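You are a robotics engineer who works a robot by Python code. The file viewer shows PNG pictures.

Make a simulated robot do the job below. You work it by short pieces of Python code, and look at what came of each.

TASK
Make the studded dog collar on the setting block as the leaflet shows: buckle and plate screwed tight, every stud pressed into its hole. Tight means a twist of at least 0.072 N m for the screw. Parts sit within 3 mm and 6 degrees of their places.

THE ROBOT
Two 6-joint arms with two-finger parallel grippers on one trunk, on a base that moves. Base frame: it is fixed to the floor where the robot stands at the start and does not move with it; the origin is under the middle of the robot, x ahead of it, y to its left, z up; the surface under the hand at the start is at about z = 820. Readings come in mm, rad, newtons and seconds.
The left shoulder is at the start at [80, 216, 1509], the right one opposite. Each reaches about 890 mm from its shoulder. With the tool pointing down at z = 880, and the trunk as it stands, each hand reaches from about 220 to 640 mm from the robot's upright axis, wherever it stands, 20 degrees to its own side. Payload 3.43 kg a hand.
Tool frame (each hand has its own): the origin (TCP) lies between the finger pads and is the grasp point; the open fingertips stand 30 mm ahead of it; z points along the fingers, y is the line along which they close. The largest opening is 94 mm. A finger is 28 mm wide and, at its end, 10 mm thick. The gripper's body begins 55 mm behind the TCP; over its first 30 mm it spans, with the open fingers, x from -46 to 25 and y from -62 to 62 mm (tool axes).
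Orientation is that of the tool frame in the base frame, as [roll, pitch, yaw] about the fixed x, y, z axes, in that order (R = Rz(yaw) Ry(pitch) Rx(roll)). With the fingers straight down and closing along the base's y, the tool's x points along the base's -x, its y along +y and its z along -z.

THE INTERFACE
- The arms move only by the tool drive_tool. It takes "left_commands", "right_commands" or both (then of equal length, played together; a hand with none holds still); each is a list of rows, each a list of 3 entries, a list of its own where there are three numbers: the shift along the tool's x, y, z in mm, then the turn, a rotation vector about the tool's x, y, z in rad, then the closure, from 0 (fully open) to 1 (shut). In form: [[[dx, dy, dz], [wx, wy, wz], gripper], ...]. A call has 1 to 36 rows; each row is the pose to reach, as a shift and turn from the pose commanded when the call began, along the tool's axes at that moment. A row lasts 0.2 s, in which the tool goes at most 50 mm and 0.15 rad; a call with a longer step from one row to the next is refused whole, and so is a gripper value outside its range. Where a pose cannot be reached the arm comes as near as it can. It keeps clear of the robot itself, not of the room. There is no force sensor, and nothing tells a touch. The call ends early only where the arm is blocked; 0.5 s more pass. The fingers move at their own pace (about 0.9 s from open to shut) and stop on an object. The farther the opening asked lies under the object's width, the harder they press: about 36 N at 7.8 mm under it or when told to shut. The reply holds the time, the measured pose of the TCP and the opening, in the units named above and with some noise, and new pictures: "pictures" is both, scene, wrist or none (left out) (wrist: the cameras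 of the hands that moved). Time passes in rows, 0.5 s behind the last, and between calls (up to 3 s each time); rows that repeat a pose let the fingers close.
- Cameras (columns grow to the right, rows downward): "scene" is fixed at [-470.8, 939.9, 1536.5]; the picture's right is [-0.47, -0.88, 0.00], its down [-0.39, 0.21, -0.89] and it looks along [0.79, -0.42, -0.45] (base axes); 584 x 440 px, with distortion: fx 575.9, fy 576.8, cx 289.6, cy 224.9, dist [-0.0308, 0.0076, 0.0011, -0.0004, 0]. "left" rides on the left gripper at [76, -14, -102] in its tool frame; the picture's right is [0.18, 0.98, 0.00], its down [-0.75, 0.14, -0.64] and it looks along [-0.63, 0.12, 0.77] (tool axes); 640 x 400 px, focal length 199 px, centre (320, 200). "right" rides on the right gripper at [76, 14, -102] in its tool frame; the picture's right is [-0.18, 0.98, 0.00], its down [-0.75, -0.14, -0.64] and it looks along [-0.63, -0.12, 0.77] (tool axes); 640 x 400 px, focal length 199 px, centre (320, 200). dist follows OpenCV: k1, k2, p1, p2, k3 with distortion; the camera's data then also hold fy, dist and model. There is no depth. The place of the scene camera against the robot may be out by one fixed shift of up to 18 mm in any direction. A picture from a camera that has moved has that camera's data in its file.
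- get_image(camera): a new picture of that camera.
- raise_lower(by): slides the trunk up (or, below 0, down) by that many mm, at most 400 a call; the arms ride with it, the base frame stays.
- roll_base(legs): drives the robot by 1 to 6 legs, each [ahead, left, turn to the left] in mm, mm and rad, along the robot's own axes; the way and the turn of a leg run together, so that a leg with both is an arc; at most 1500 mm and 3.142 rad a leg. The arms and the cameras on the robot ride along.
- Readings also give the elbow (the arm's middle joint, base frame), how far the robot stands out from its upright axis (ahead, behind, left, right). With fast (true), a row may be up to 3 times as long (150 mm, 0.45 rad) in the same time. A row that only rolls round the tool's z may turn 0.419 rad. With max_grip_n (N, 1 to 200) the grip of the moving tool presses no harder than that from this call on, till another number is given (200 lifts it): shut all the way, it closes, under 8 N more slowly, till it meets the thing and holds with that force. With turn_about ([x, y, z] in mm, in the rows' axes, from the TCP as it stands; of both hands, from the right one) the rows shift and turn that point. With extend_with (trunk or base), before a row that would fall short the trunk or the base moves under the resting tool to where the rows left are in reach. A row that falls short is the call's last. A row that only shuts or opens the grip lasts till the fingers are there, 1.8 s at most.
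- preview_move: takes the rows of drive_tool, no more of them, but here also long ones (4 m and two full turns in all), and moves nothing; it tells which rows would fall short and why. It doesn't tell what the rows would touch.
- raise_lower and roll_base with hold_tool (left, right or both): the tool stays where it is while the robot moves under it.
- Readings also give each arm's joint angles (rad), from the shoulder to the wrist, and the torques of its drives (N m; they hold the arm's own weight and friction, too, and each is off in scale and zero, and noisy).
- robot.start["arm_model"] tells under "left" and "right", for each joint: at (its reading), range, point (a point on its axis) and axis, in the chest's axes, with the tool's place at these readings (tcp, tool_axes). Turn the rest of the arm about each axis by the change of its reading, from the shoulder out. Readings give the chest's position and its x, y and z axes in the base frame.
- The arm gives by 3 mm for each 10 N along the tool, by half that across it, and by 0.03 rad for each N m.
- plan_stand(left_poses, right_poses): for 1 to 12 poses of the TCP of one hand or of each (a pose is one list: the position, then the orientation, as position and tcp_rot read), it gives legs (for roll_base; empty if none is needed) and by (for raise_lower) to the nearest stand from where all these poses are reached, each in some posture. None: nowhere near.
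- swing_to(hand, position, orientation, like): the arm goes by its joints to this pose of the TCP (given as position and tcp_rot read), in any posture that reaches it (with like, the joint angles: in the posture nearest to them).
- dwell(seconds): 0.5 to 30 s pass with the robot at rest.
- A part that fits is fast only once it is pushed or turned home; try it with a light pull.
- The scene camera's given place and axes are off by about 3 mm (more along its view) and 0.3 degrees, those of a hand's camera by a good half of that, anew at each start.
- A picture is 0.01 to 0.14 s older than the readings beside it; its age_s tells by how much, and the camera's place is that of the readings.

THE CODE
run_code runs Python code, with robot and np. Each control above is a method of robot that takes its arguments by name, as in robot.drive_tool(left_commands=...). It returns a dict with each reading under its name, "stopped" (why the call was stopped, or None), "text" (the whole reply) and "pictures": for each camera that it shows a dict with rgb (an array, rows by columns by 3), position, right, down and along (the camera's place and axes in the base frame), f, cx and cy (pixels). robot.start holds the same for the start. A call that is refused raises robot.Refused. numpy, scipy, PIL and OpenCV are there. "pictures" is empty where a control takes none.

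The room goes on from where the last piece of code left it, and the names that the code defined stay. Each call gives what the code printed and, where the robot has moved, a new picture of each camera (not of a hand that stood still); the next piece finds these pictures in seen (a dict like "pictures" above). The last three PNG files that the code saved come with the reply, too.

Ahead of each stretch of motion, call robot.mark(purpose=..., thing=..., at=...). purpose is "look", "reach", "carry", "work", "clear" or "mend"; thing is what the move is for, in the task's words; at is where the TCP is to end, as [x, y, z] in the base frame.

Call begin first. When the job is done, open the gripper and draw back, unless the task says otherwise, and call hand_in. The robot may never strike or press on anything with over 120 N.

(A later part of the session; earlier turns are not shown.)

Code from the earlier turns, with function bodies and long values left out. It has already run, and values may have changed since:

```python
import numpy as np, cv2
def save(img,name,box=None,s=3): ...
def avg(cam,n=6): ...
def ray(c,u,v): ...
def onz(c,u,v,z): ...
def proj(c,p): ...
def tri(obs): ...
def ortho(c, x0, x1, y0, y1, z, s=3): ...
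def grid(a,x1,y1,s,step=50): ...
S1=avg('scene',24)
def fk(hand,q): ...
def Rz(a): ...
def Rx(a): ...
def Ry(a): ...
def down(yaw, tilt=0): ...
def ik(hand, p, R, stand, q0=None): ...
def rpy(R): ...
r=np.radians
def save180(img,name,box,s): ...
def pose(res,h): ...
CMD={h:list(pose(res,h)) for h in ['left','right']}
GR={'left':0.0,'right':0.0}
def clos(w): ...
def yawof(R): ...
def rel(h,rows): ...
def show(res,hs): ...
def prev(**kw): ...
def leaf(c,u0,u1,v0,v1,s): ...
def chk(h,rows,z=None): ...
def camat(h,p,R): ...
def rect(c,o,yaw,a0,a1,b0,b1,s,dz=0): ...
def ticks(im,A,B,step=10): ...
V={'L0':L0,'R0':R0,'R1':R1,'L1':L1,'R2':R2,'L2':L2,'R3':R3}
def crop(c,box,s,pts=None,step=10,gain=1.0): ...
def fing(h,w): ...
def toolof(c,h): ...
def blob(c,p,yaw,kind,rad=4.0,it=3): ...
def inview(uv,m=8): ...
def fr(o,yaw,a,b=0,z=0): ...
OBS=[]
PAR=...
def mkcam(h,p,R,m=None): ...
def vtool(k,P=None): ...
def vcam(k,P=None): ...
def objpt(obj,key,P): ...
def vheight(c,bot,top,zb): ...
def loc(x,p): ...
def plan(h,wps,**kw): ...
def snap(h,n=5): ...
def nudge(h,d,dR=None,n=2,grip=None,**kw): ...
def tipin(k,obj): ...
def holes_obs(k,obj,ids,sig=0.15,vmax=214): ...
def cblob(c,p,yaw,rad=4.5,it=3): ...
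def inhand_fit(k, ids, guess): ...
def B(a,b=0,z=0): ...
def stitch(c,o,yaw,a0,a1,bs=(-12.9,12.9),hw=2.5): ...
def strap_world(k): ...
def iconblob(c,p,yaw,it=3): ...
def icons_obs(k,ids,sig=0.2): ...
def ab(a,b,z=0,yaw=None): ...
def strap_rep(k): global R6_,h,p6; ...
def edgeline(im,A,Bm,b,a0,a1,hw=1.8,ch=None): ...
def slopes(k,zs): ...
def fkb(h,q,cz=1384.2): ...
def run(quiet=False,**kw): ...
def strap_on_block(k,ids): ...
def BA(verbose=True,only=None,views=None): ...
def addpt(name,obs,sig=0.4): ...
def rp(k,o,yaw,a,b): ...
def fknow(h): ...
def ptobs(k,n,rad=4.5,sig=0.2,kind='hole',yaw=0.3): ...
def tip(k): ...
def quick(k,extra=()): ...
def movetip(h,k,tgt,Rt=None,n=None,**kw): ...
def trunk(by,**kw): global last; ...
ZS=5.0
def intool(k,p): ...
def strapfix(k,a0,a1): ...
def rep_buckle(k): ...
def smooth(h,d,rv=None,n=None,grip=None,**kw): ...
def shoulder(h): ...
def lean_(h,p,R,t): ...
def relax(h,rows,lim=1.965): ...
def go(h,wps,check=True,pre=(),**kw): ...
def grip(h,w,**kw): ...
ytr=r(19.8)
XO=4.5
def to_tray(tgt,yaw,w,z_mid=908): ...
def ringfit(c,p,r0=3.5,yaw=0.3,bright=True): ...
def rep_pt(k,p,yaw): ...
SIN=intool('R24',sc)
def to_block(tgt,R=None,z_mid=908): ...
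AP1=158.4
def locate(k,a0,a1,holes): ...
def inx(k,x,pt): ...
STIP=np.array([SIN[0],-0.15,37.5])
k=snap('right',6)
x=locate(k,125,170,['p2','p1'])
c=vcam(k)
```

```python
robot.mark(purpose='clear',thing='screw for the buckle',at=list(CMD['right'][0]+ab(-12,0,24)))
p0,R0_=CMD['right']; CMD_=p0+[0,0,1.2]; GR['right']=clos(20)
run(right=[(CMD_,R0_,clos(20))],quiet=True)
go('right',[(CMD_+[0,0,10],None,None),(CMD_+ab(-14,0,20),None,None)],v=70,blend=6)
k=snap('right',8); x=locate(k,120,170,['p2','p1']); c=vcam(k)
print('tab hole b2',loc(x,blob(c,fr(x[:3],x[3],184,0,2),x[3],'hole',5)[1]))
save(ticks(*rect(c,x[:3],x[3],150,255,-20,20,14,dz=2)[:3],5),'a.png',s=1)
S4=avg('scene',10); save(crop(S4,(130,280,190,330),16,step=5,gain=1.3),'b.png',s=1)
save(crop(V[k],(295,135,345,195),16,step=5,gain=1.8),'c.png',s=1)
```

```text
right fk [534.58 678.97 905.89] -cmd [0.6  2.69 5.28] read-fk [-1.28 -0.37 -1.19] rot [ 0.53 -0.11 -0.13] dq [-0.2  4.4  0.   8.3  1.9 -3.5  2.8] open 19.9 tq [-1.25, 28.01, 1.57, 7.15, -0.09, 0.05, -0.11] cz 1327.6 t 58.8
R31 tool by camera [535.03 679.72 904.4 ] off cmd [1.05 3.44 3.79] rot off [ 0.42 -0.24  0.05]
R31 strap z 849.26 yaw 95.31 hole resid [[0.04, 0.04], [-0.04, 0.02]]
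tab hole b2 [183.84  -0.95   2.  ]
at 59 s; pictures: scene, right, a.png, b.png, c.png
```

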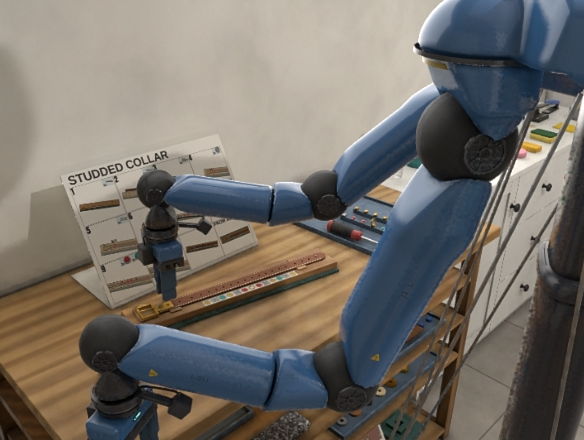

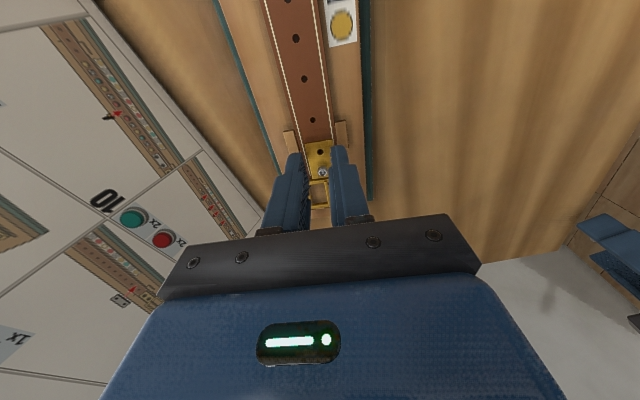

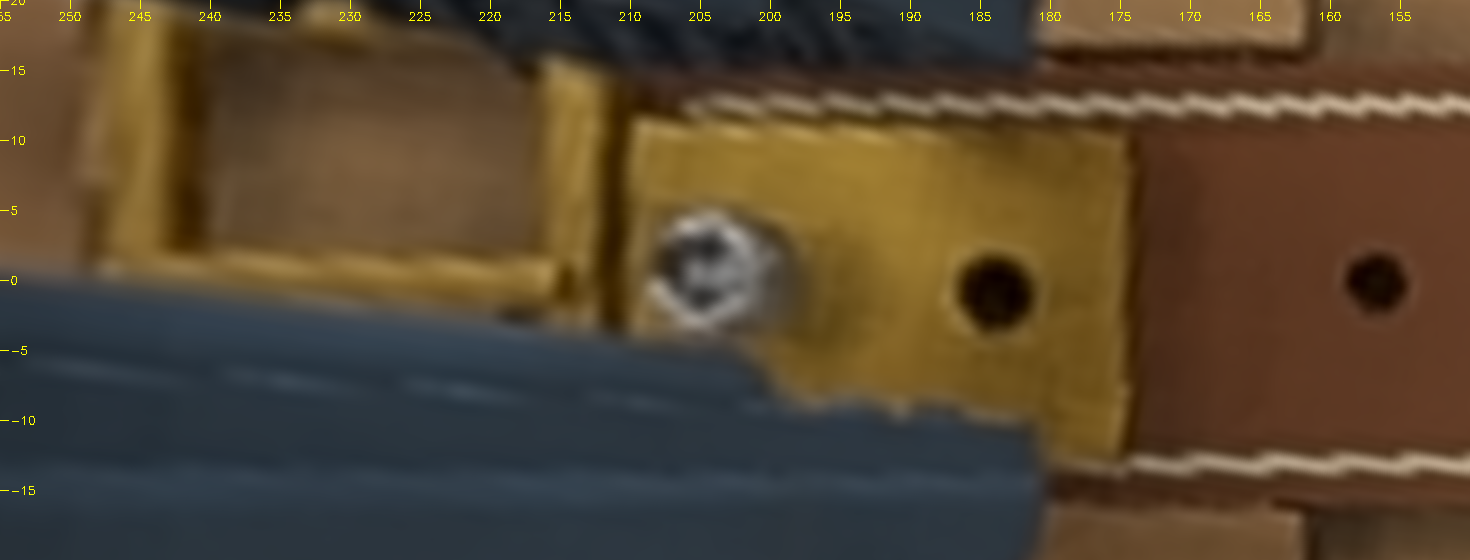

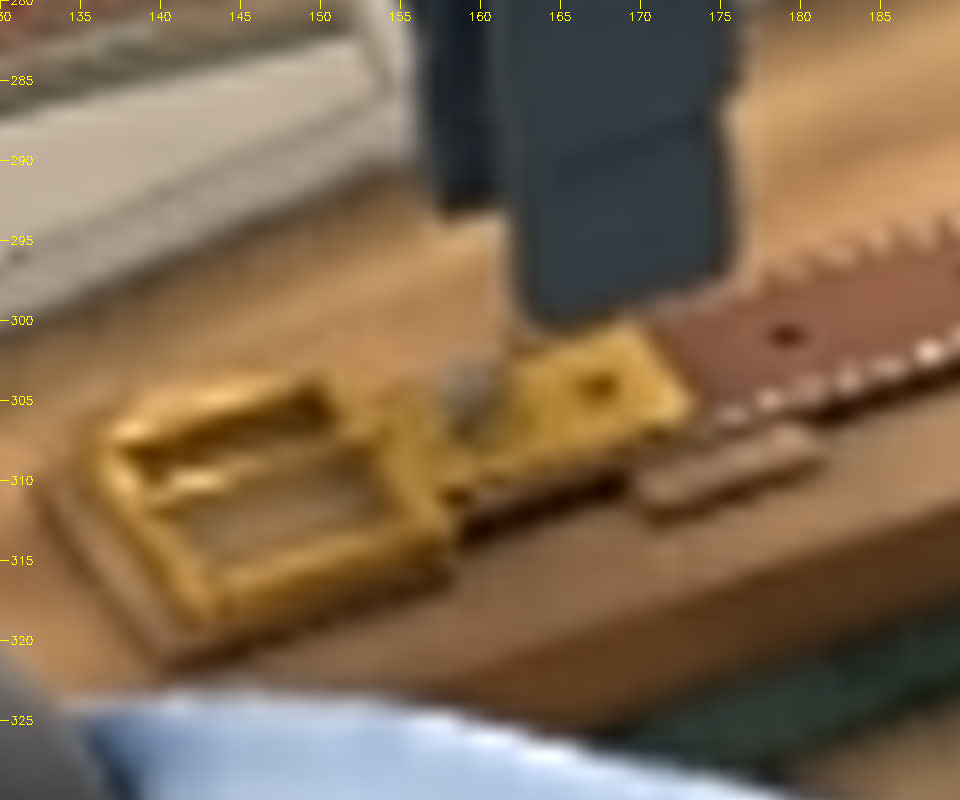

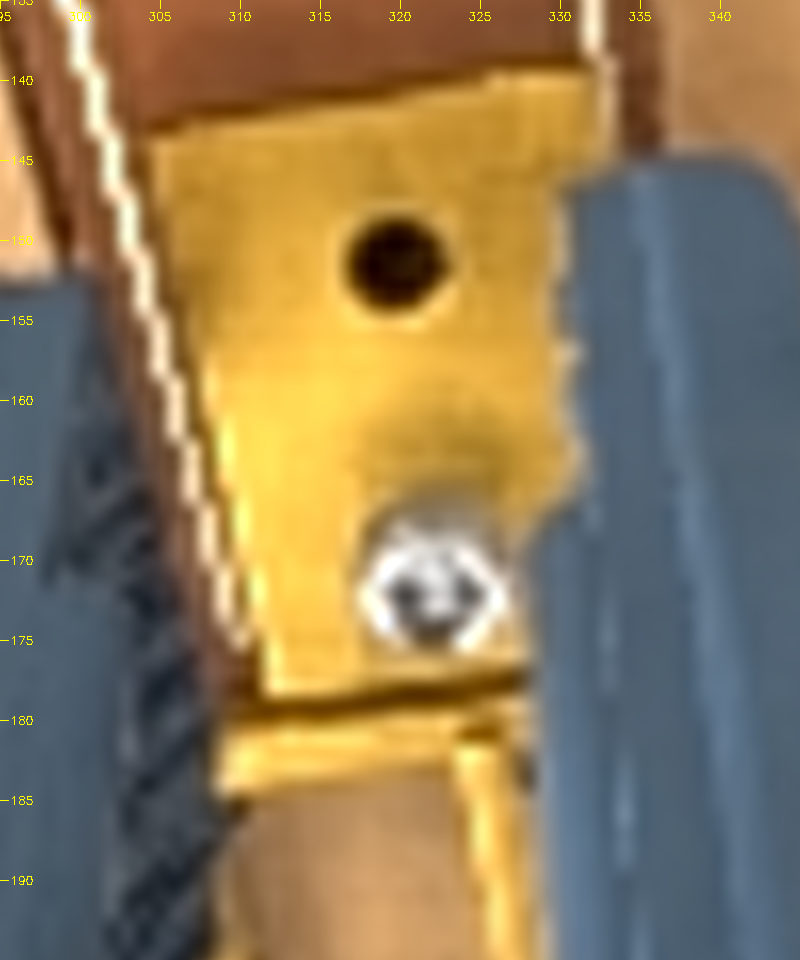

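```python
OFFT=np.array([-1.5,1.8,2.3])
sc=PAR['p_sc2'].copy(); sc[2]=PAR['p_sc1'][2]
tg=fr(sc,ytr,-XO,0,10+30)
robot.mark(purpose='reach',thing='second screw for the buckle',at=list(tg-[0,0,13]))
go('right',to_tray(tg-OFFT,ytr,20),blend=40,v=230,w=0.7)
k=snap('right'); ptobs(k,'pl1',5,0.3); ptobs(k,'pl2',5,0.3)
uv,q,rr=ringfit(vcam(k),sc); OBS.append((k,'pt','sc2',uv,0.2)); quick(k); d=rep_pt(k,sc,ytr)
save(crop(V[k],(220,60,420,230),6,[o[3] for o in OBS if o[0]==k]),'a.png',s=1)
```

```text
lean [0, 0, 1, 3, 6, 8, 9, 10, 10, 11, 10, 10, 8, 6, 3, 1, 0, 0]
right fk [861.88 151.53 881.49] -cmd [-2.12  1.3   0.91] read-fk [-0.18 -0.63 -1.29] rot [ 0.52  0.07 -0.06] dq [ 0.9 -6.2  0.  13.8  9.2 -8.5  2.1] open 19.9 tq [-0.84, 25.66, 1.39, 7.78, -0.2, 0.1, -0.13] cz 1327.6 t 62.8
R32 tool by camera [862.05 151.55 881.54] off cmd [-1.95  1.31  0.96] rot off [ 0.43  0.12 -0.07]
R32 tip from target [-6.33 -0.26  7.69] rot [ 0.43  0.13 -0.07]
at 63 s; pictures: scene, right, a.png
```

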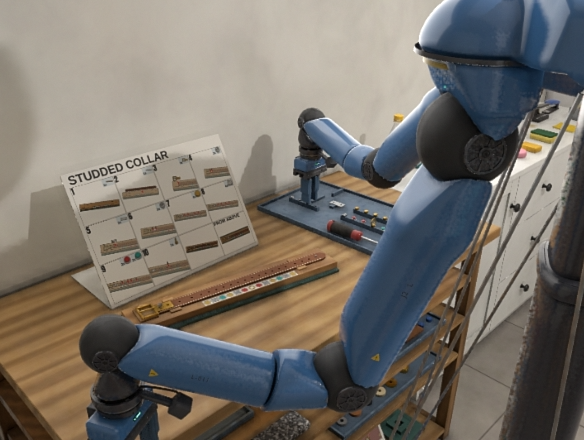

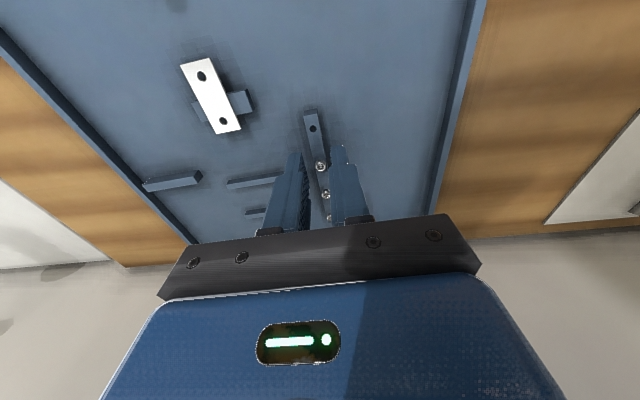

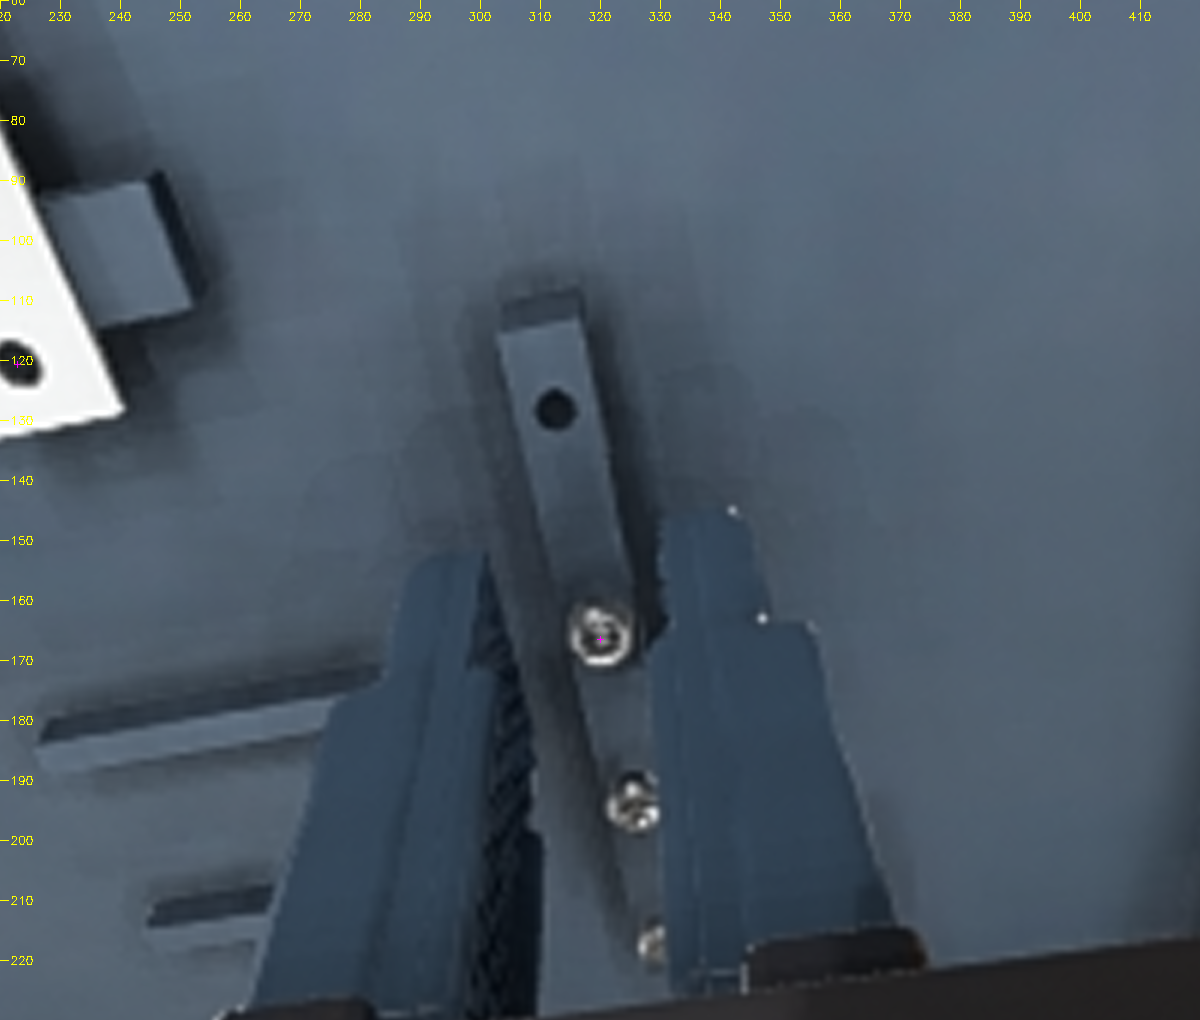

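```python
PAR['p_rh1']=PAR['p_sc1']-[0,0,3.7]; ptobs(k,'rh1',4.2,0.2)
movetip('right',k,fr(sc,ytr,-4.2,0,-2.7),down(ytr),n=3)
k=snap('right'); ptobs(k,'pl1',5,0.3); ptobs(k,'pl2',5,0.3)
uv,q,rr=ringfit(vcam(k),sc); OBS.append((k,'pt','sc2',uv,0.2)); quick(k); d=rep_pt(k,sc,ytr)
print('rh1',loc(np.r_[PAR['p_sc1'],ytr],onz(vcam(k),*ptobs(k,'rh1',4.2,0.2),839.2)))
save(crop(V[k],(270,110,370,210),10,[uv]),'a.png',s=1)
```

```text
right fk [864.16 152.09 870.89] -cmd [-1.86  1.15  0.7 ] read-fk [-0.16 -0.19 -0.39] rot [ 0.62 -0.16 -0.04] dq [ 1.7 -8.6  0.  17.4 10.9 -5.6  0.8] open 19.9 tq [-0.75, 25.34, 1.55, 7.51, -0.03, 0.19, -0.1] cz 1327.6 t 63.7
R33 tool by camera [864.8  151.59 871.45] off cmd [-1.22  0.65  1.26] rot off [ 0.61 -0.18 -0.07]
R33 tip from target [-3.01  0.12 -1.64] rot [ 0.18 -0.3   0.01]
rh1 [ 0.03 -0.11 -3.68]
at 64 s; pictures: scene, right, a.png
```

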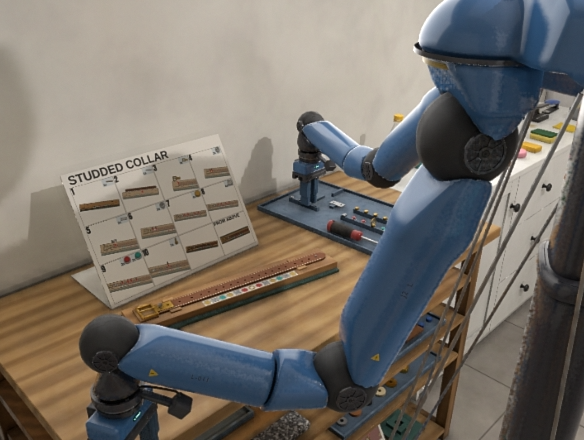

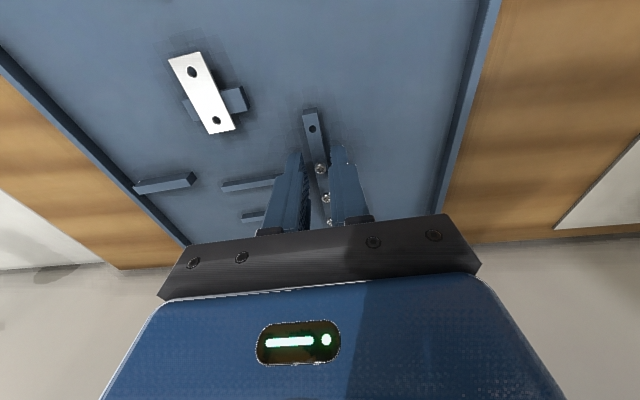

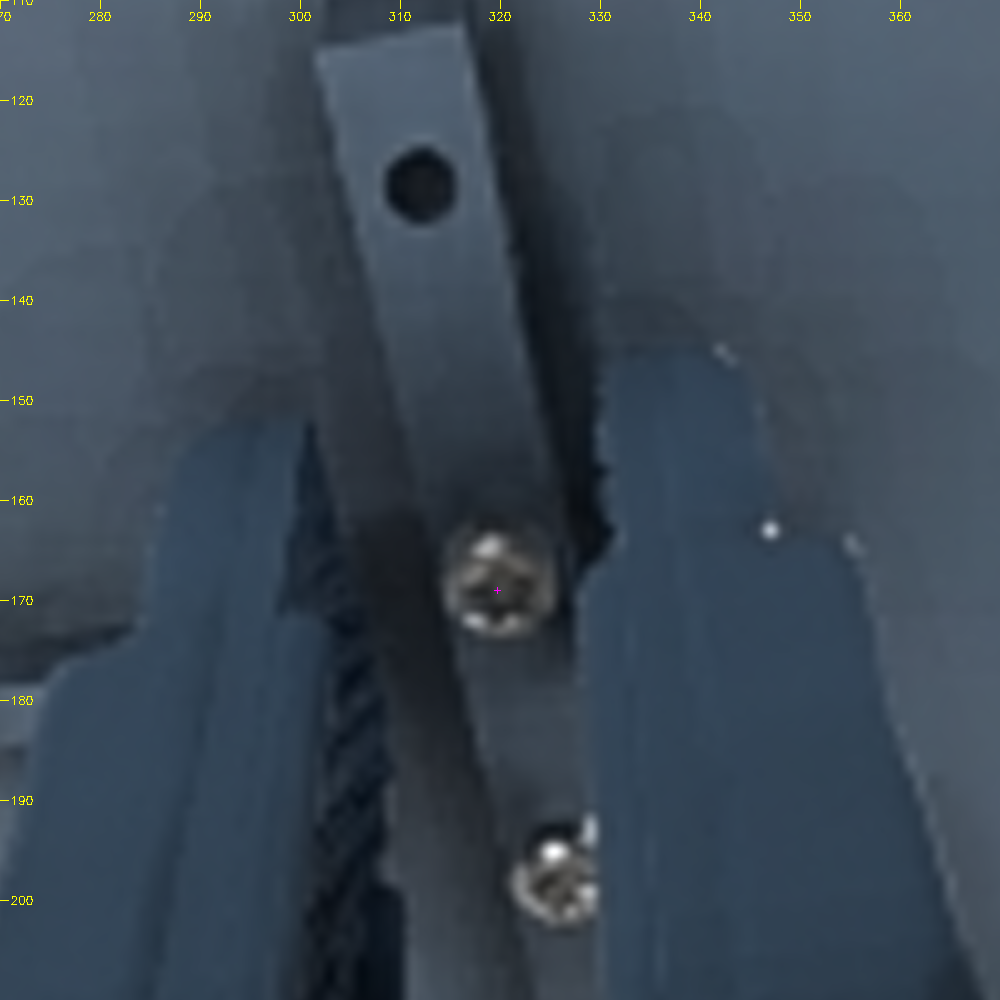

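```python
def scr_view(n,refs):
    k=snap('right')
    for nm,rad in refs: ptobs(k,nm,rad,0.25)
    uv,q,rr=ringfit(vcam(k),sc); OBS.append((k,'pt',n,uv,0.2)); quick(k); return k,rep_pt(k,sc,ytr)
smooth('right',ab(-0.7,0,-1.4,ytr),n=1)
k,d=scr_view('sc2',[('pl1',5),('pl2',5),('rh1',4.2)])
if -3.6<d[2]<-2.4 and abs(d[1])<0.8:
    SIN=intool(k,sc); print('head top in tool',SIN)
    grip('right',0,max_grip_n=20)
    robot.mark(purpose='carry',thing='second screw for the buckle',at=list(B(180,0,42)))
    go('right',[(CMD['right'][0]+[0,0,22],None,None)],v=50)
    k=snap('right',8)
    save(np.hstack([crop(V['R26'],(295,140,345,190),14,gain=1.6),crop(V[k],(295,140,345,190),14,gain=1.6)]),'a.png',s=1)
```

```text
right fk [863.83 152.08 869.29] -cmd [-1.53  1.38  0.5 ] read-fk [ 0.97  0.52 -0.09] rot [ 0.62 -0.05 -0.04] dq [ 1.4 -6.   0.  12.2 10.9 -5.   1.1] open 19.9 tq [-0.98, 25.92, 1.48, 7.47, -0.07, 0.24, -0.09] cz 1327.6 t 64.2
R34 tool by camera [863.4  153.58 869.98] off cmd [-1.96  2.88  1.19] rot off [ 0.59 -0.13 -0.04]
R34 tip from target [-2.88  0.16 -3.26] rot [ 0.17 -0.27 -0.01]
head top in tool [-2.9   0.17 26.75]
right fk [864.82 153.16 870.43] -cmd [-0.54  2.46  1.64] read-fk [ 0.38  0.14 -0.93] rot [ 0.27  0.11 -0.04] dq [-2.6 -0.   0.   5.2  4.9 -7.   4.1] open 8.3 tq [-0.26, 26.94, 1.88, 7.52, -0.05, 0.21, -0.08] cz 1327.6 t 65.2
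right fk [864.79 152.03 893.32] -cmd [-0.57  1.33  2.53] read-fk [ 0.21  0.57 -0.82] rot [ 0.28 -0.   -0.05] dq [-0.6 -0.9  0.   9.6  5.  -8.5  2.6] open 8.3 tq [-0.66, 26.69, 1.51, 7.62, -0.1, 0.02, -0.04] cz 1327.6 t 66.5
R35 tool by camera [863.31 152.56 892.71] off cmd [-2.05  1.85  1.92] rot off [ 0.19  0.15 -0.14]
at 67 s; pictures: scene, right, a.png
```

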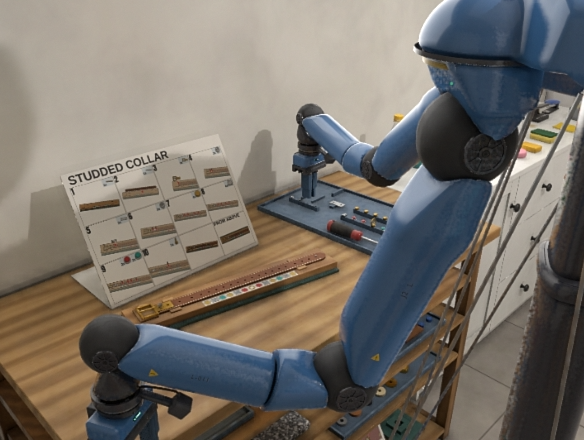

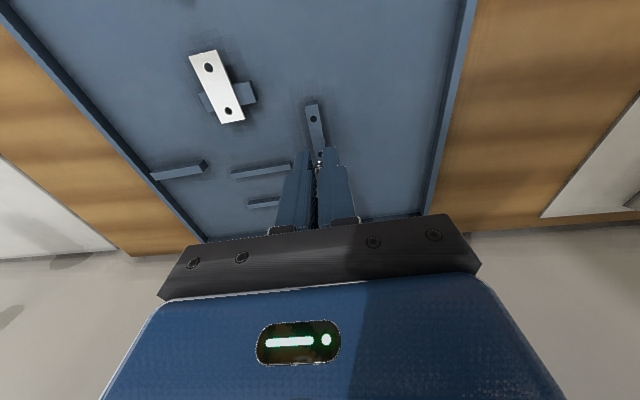

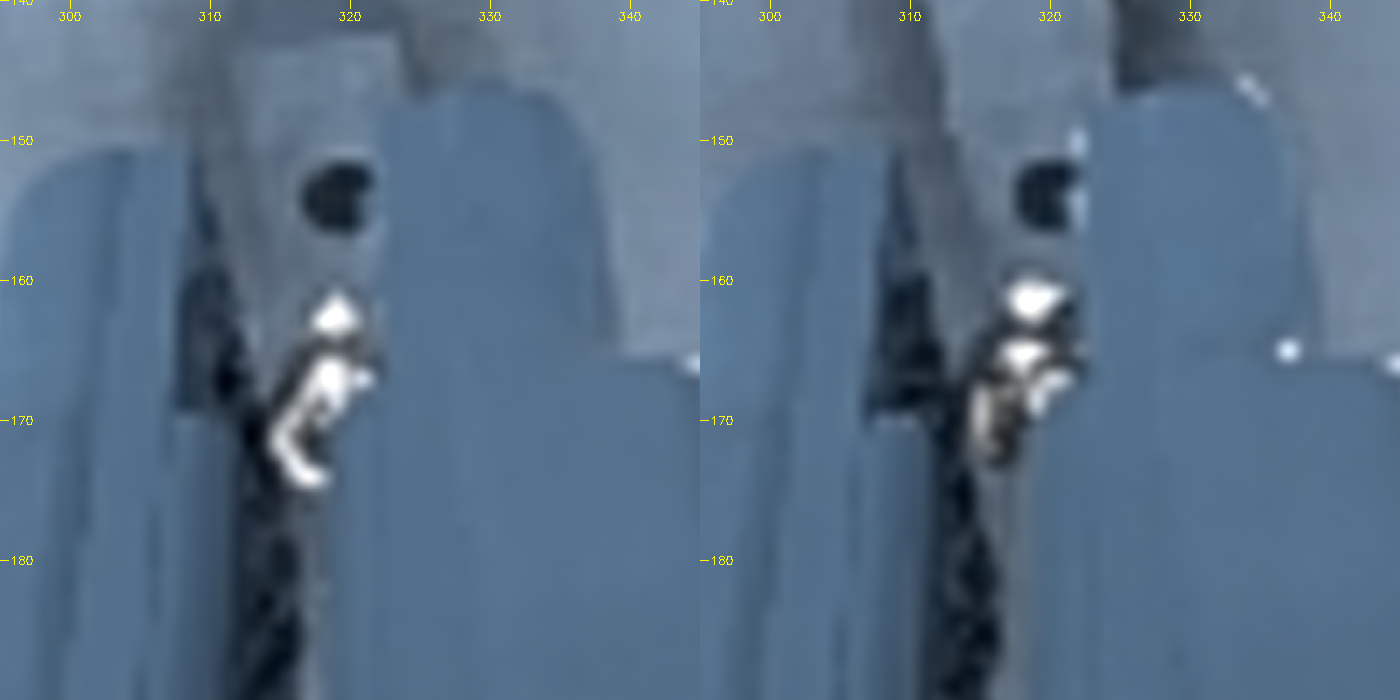

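```python
STIP=np.array([-2.75,-0.2,37.7]); OFFB=np.array([0.6,2.2,5.2])
tg=B(AP1+26.2+STIP[0],-0.6,ZS+2+12+30)
go('right',to_block(tg-OFFB),blend=40,v=230,w=0.7)
k=snap('right',8); x=locate(k,110,158,['p2','p1']); print('screw tip',inx(k,x,STIP))
save(crop(V[k],(295,135,345,185),16,step=5,gain=1.8),'a.png',s=1)
```

```text
lean [0, 1, 4, 7, 9, 10, 10, 11, 10, 10, 9, 7, 4, 1, 0, 0, 0]
right fk [534.21 675.61 893.68] -cmd [-0.1   1.32  4.67] read-fk [-0.61 -0.21 -2.98] rot [ 0.34  0.03 -0.12] dq [-0.   1.   0.  12.8  2.9 -8.5  2.6] open 8.2 tq [0.21, 27.18, 1.78, 7.66, 0.06, 0.24, -0.12] cz 1327.6 t 70.4
R36 tool by camera [533.71 675.59 893.54] off cmd [-0.6   1.3   4.53] rot off [ 0.25 -0.01 -0.09]
R36 strap z 850.63 yaw 95.18 hole resid [[0.07, -0.01], [-0.07, 0.01]]
screw tip [182.46  -1.06   5.22]
at 70 s; pictures: scene, right, a.png
```

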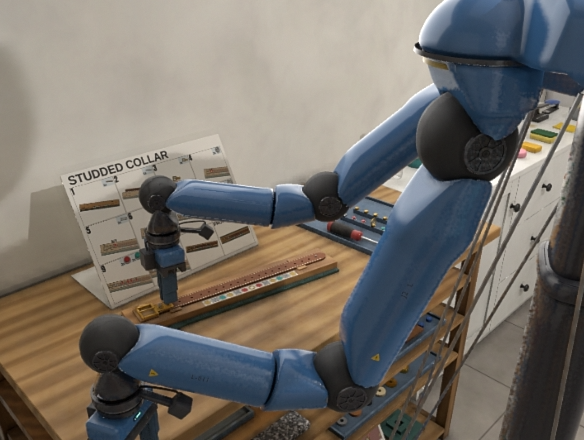

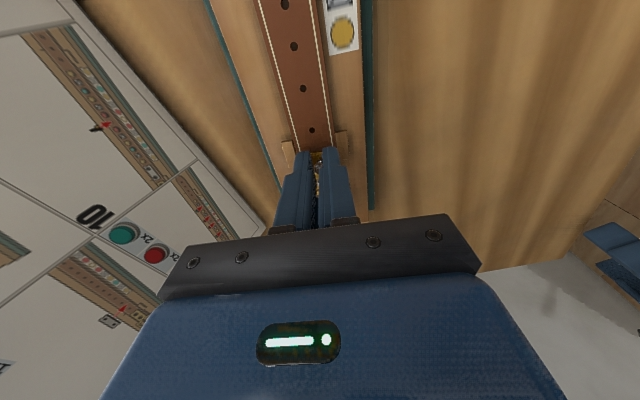

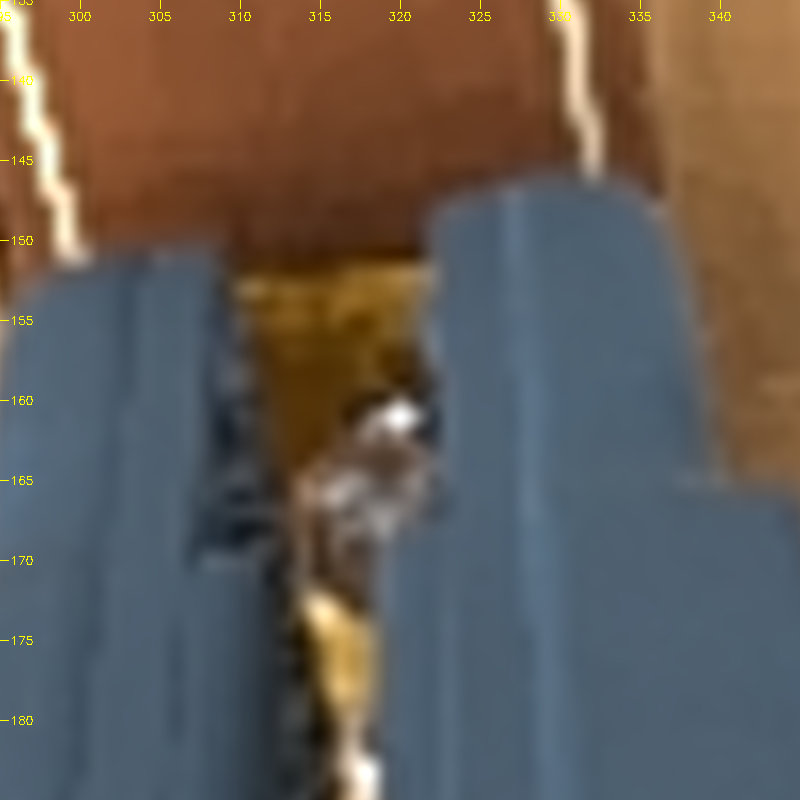

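```python
def sview(a0=110,a1=156,holes=('p2','p1'),n=5):
    k=snap('right',n); x=locate(k,a0,a1,holes); t=inx(k,x,STIP); print('  tip',t); return k,x,t
smooth('right',ab(1.0,0.4,-2.0),n=2)
k,x,t=sview()
save(crop(V[k],(295,135,345,185),16,step=5,gain=1.8),'a.png',s=1)
```

```text
right fk [535.06 676.1  891.67] -cmd [0.44 0.78 4.65] read-fk [-0.16 -0.4  -0.67] rot [ 0.39  0.01 -0.18] dq [ 1.2 -1.1  0.  16.6  2.9 -9.2  2.4] open 8.2 tq [-0.31, 27.45, 2.07, 7.88, -0.12, 0.04, -0.14] cz 1327.6 t 71.0
R37 tool by camera [534.83 677.23 890.7 ] off cmd [0.21 1.9  3.69] rot off [ 0.44 -0.05 -0.12]
R37 strap z 849.20 yaw 95.20 hole resid [[0.04, -0.04], [-0.04, 0.02]]
  tip [183.37  -0.28   3.83]
at 71 s; pictures: scene, a.png
```

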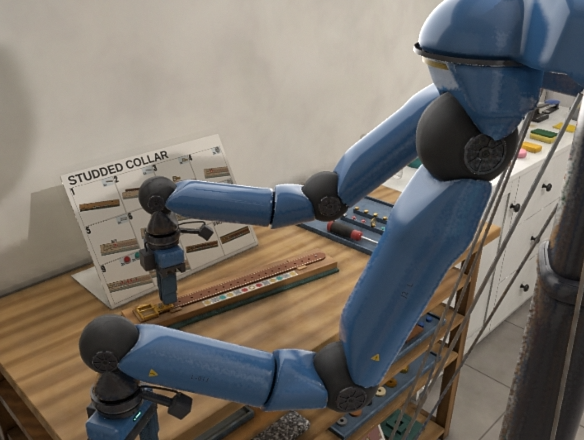

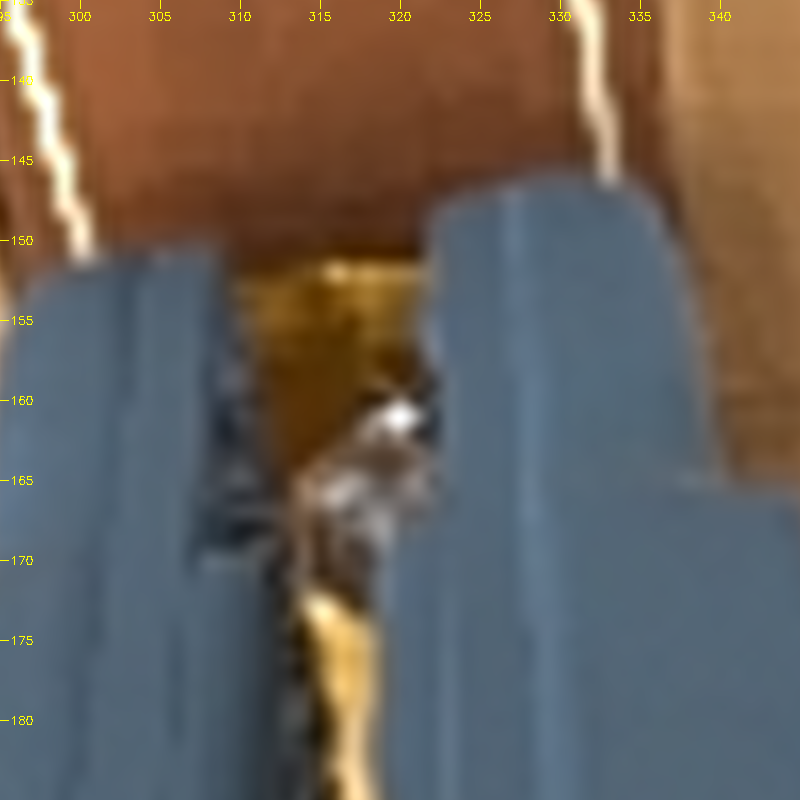

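```python
smooth('right',ab(0.1,-0.1,-6.0),n=4)
k,x,t=sview()
save(crop(V[k],(295,135,345,185),16,step=5,gain=1.8),'a.png',s=1)
```

```text
right fk [534.67 676.69 885.86] -cmd [0.16 1.28 4.85] read-fk [0.03 0.81 0.04] rot [ 0.39  0.01 -0.13] dq [ 0.4 -0.1  0.  15.3  2.9 -8.9  2.2] open 8.2 tq [-0.4, 27.1, 1.39, 7.58, 0.07, 0.27, -0.13] cz 1327.6 t 72.0
R38 tool by camera [535.54 676.75 886.2 ] off cmd [1.02 1.33 5.19] rot off [ 0.45  0.07 -0.13]
R38 strap z 849.79 yaw 95.19 hole resid [[0.07, -0.0], [-0.07, 0.01]]
  tip [184.23  -0.23  -1.26]
at 72 s; pictures: scene, right, a.png
```

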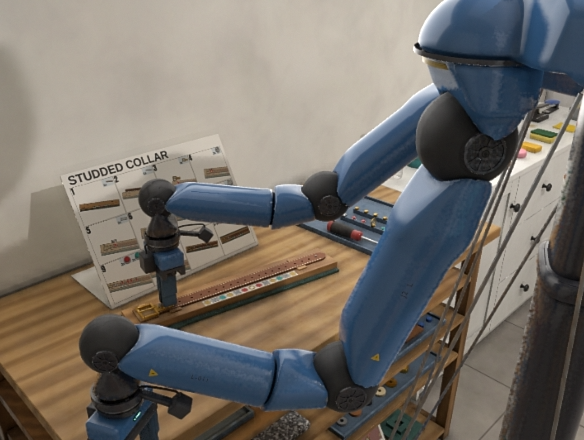

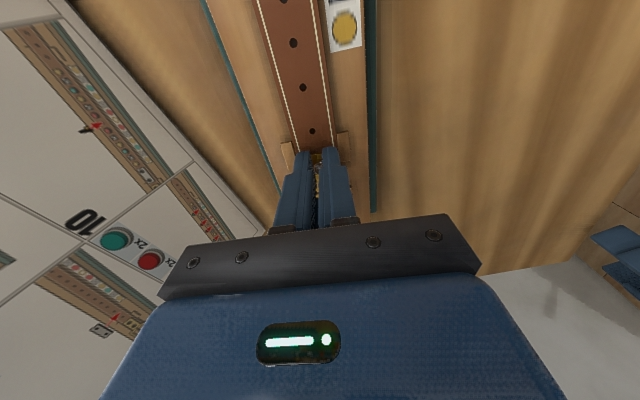

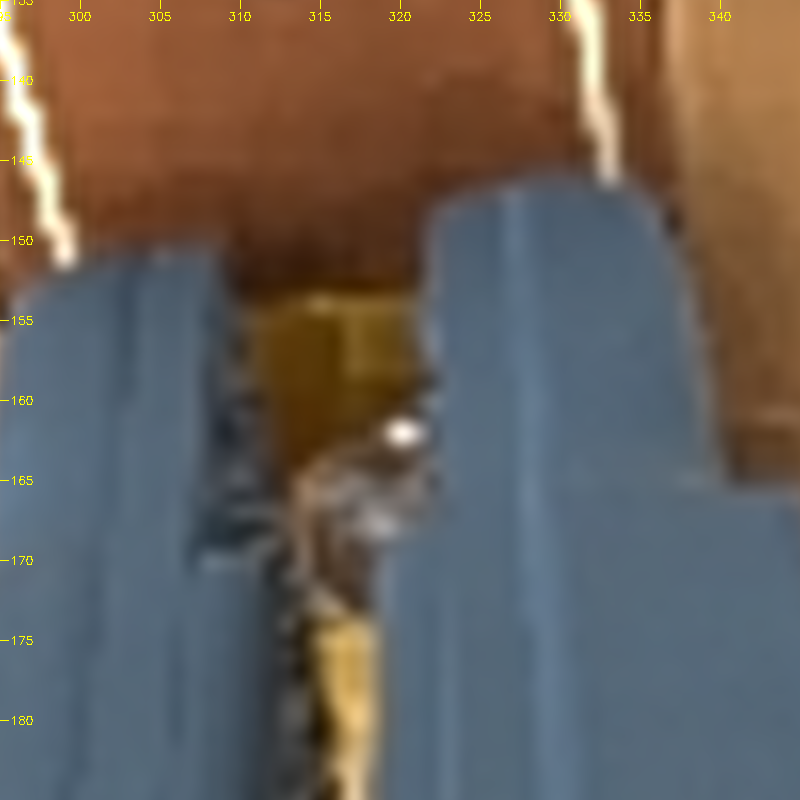

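```python
smooth('right',ab(-0.9,0.1,-1.6),n=2)
k,x,t=sview()
save(np.hstack([crop(V[kk],(305,148,335,180),16,step=5,gain=1.8) for kk in ['R37','R38',k]]),'a.png',s=1)
```

```text
right fk [535.12 677.27 885.45] -cmd [0.43 2.74 6.04] read-fk [ 1.18  0.63 -0.95] rot [ 0.49  0.09 -0.06] dq [ 0.5  5.   0.   9.6  4.9 -7.4  1.1] open 8.2 tq [-0.03, 27.25, 1.49, 7.05, -0.19, 0.21, -0.1] cz 1327.6 t 72.5
R39 tool by camera [533.89 676.97 885.72] off cmd [-0.8   2.44  6.31] rot off [ 0.46  0.03 -0.04]
R39 strap z 850.35 yaw 95.22 hole resid [[0.05, 0.03], [-0.05, 0.01]]
  tip [183.92   0.07  -2.3 ]
at 72 s; pictures: scene, a.png
```

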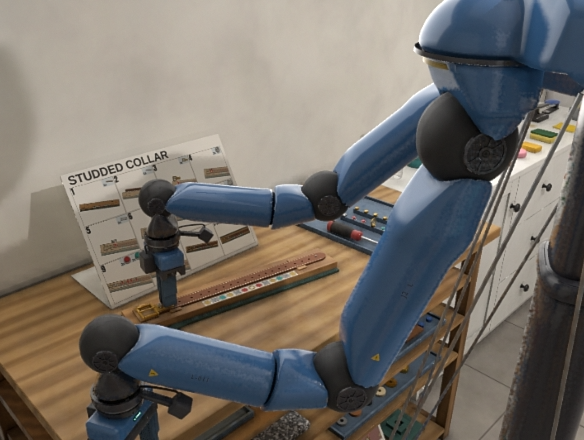

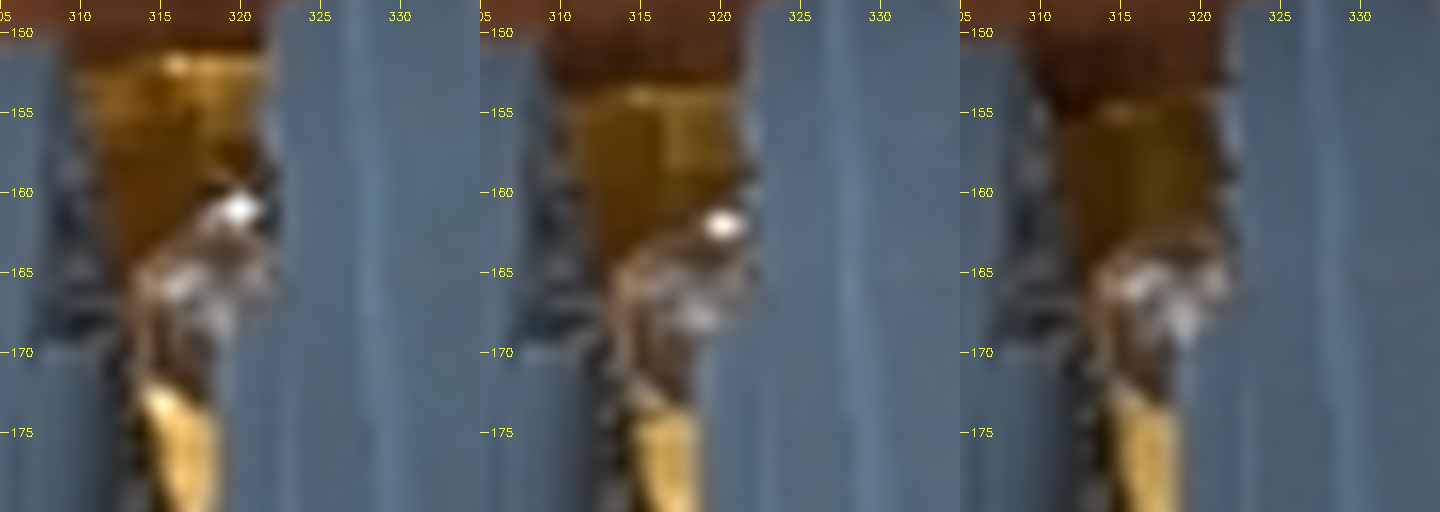

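```python
def release(w,up=20,back=-14,ease=1.2):
    p0,R0_=CMD['right']; c_=p0+[0,0,ease]; GR['right']=clos(w)
    run(right=[(c_,R0_,clos(w))],quiet=True)
    go('right',[(c_+[0,0,10],None,None),(c_+ab(back,0,up),None,None)],v=70,blend=6)
robot.mark(purpose='clear',thing='second screw for the buckle',at=list(CMD['right'][0]+ab(-6,0,24)))
release(22,22,-6)
k=snap('right',8); x=locate(k,105,165,['p2','p1']); c=vcam(k)
save(ticks(*rect(c,x[:3],x[3],150,225,-20,20,18,dz=9.5)[:3],5),'a.png',s=1)
S4=avg('scene',10); save(crop(S4,(130,280,190,330),16,step=5,gain=1.3),'b.png',s=1)
for a in [183.3,200.3]: uv,q,rr=ringfit(c,fr(x[:3],x[3],a,0,9.5),yaw=x[3]); print(loc(x,q),rr)
```

```text
right fk [534.65 670.22 907.25] -cmd [-0.59  1.67  4.64] read-fk [-0.55  1.08 -2.25] rot [ 0.49  0.09 -0.09] dq [-0.4  0.8  0.  13.   4.9 -6.6  3. ] open 22.0 tq [-1.09, 27.3, 1.6, 7.71, -0.02, 0.11, -0.05] cz 1327.6 t 74.5
R40 tool by camera [534.68 670.87 904.79] off cmd [-0.56  2.31  2.17] rot off [ 0.35 -0.07 -0.13]
R40 strap z 848.03 yaw 95.10 hole resid [[0.07, 0.01], [-0.07, 0.06]]
[183.03  -0.03   9.5 ] 3.186637437279791
[199.96  -0.06   9.5 ] 3.191948336031249
at 74 s; pictures: scene, right, a.png, b.png
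```

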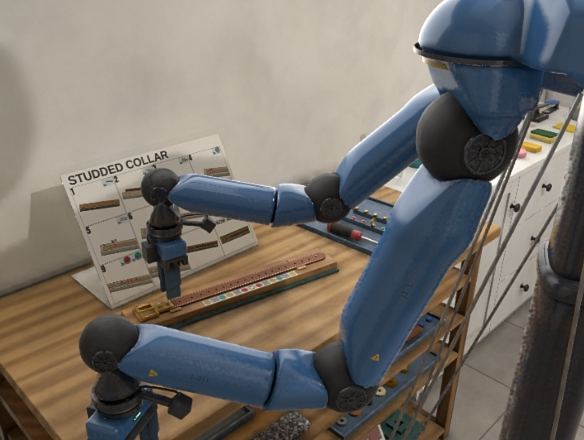

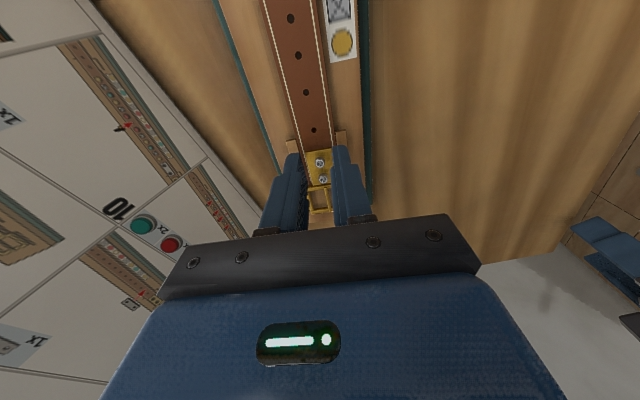

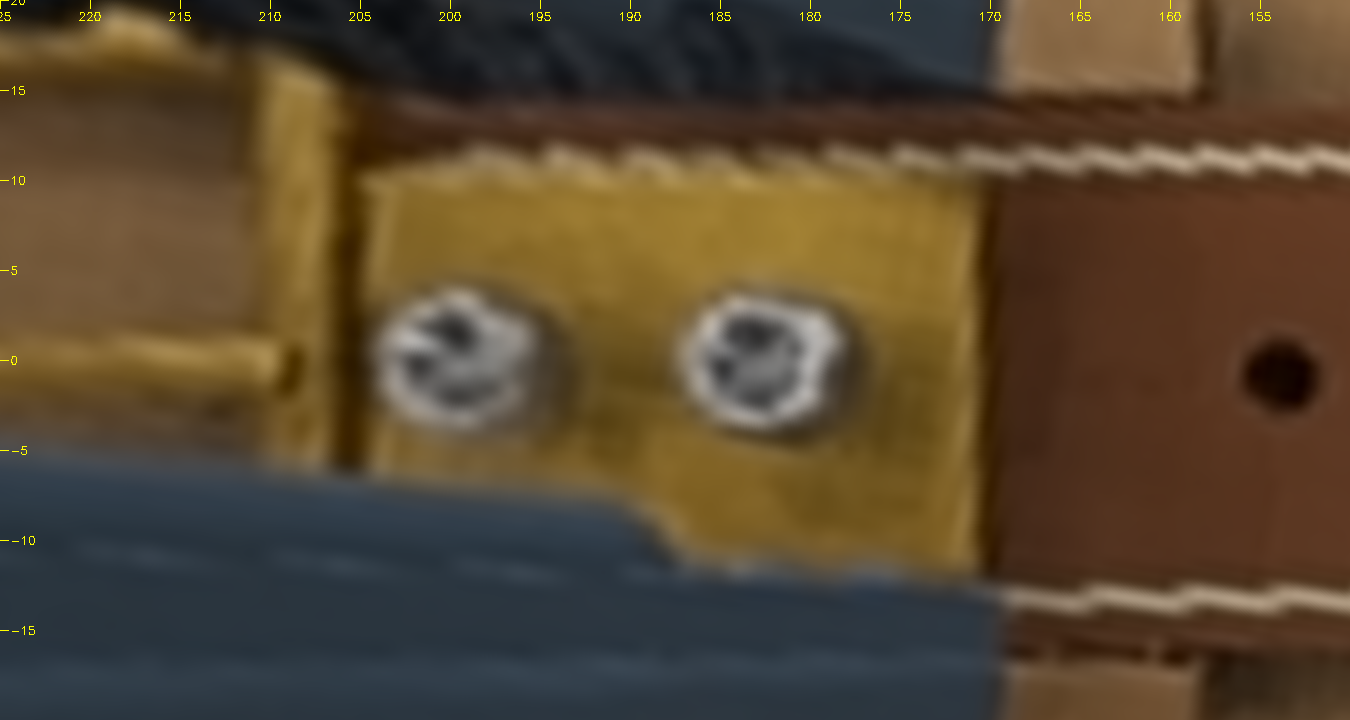

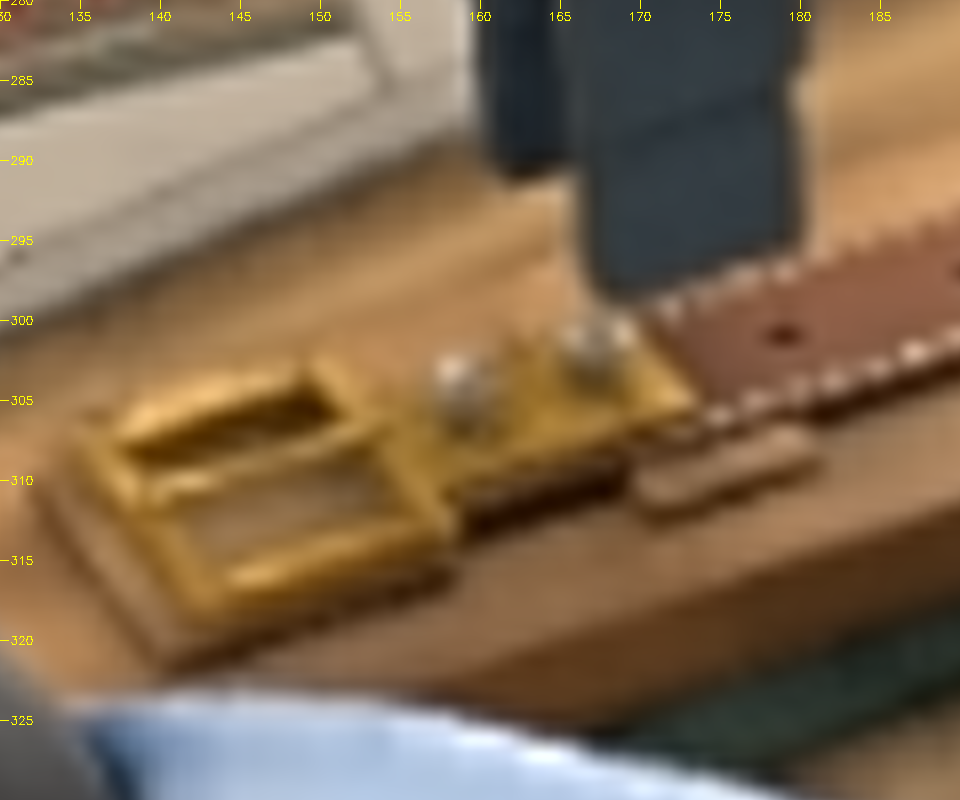

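```python
od=np.array([650,140,843.]); yd=r(26)
ims=[ticks(*rect(vcam(k),od,yd,-140,100,-35,35,4.5)[:3],10) for k in ['R0','L0','R3','R4','R7']]
save(np.vstack(ims),'a.png',s=1)
for k in ['R0','L0','R3','R4','R7']: print(k,loc(np.r_[od,yd],vcam(k)['position']))
save(ticks(*rect(S1,od+[-4,20,0],yd,-140,100,-45,35,4.5)[:3],10),'b.png',s=1)
```

```text
R0 [-160.    123.73  425.79]
L0 [-120.14 -334.17  305.71]
R3 [  10.52 -351.77  192.58]
R4 [-13.34 183.24 177.1 ]
R7 [-19.55 180.54 171.67]
at 74 s; pictures: a.png, b.png
```

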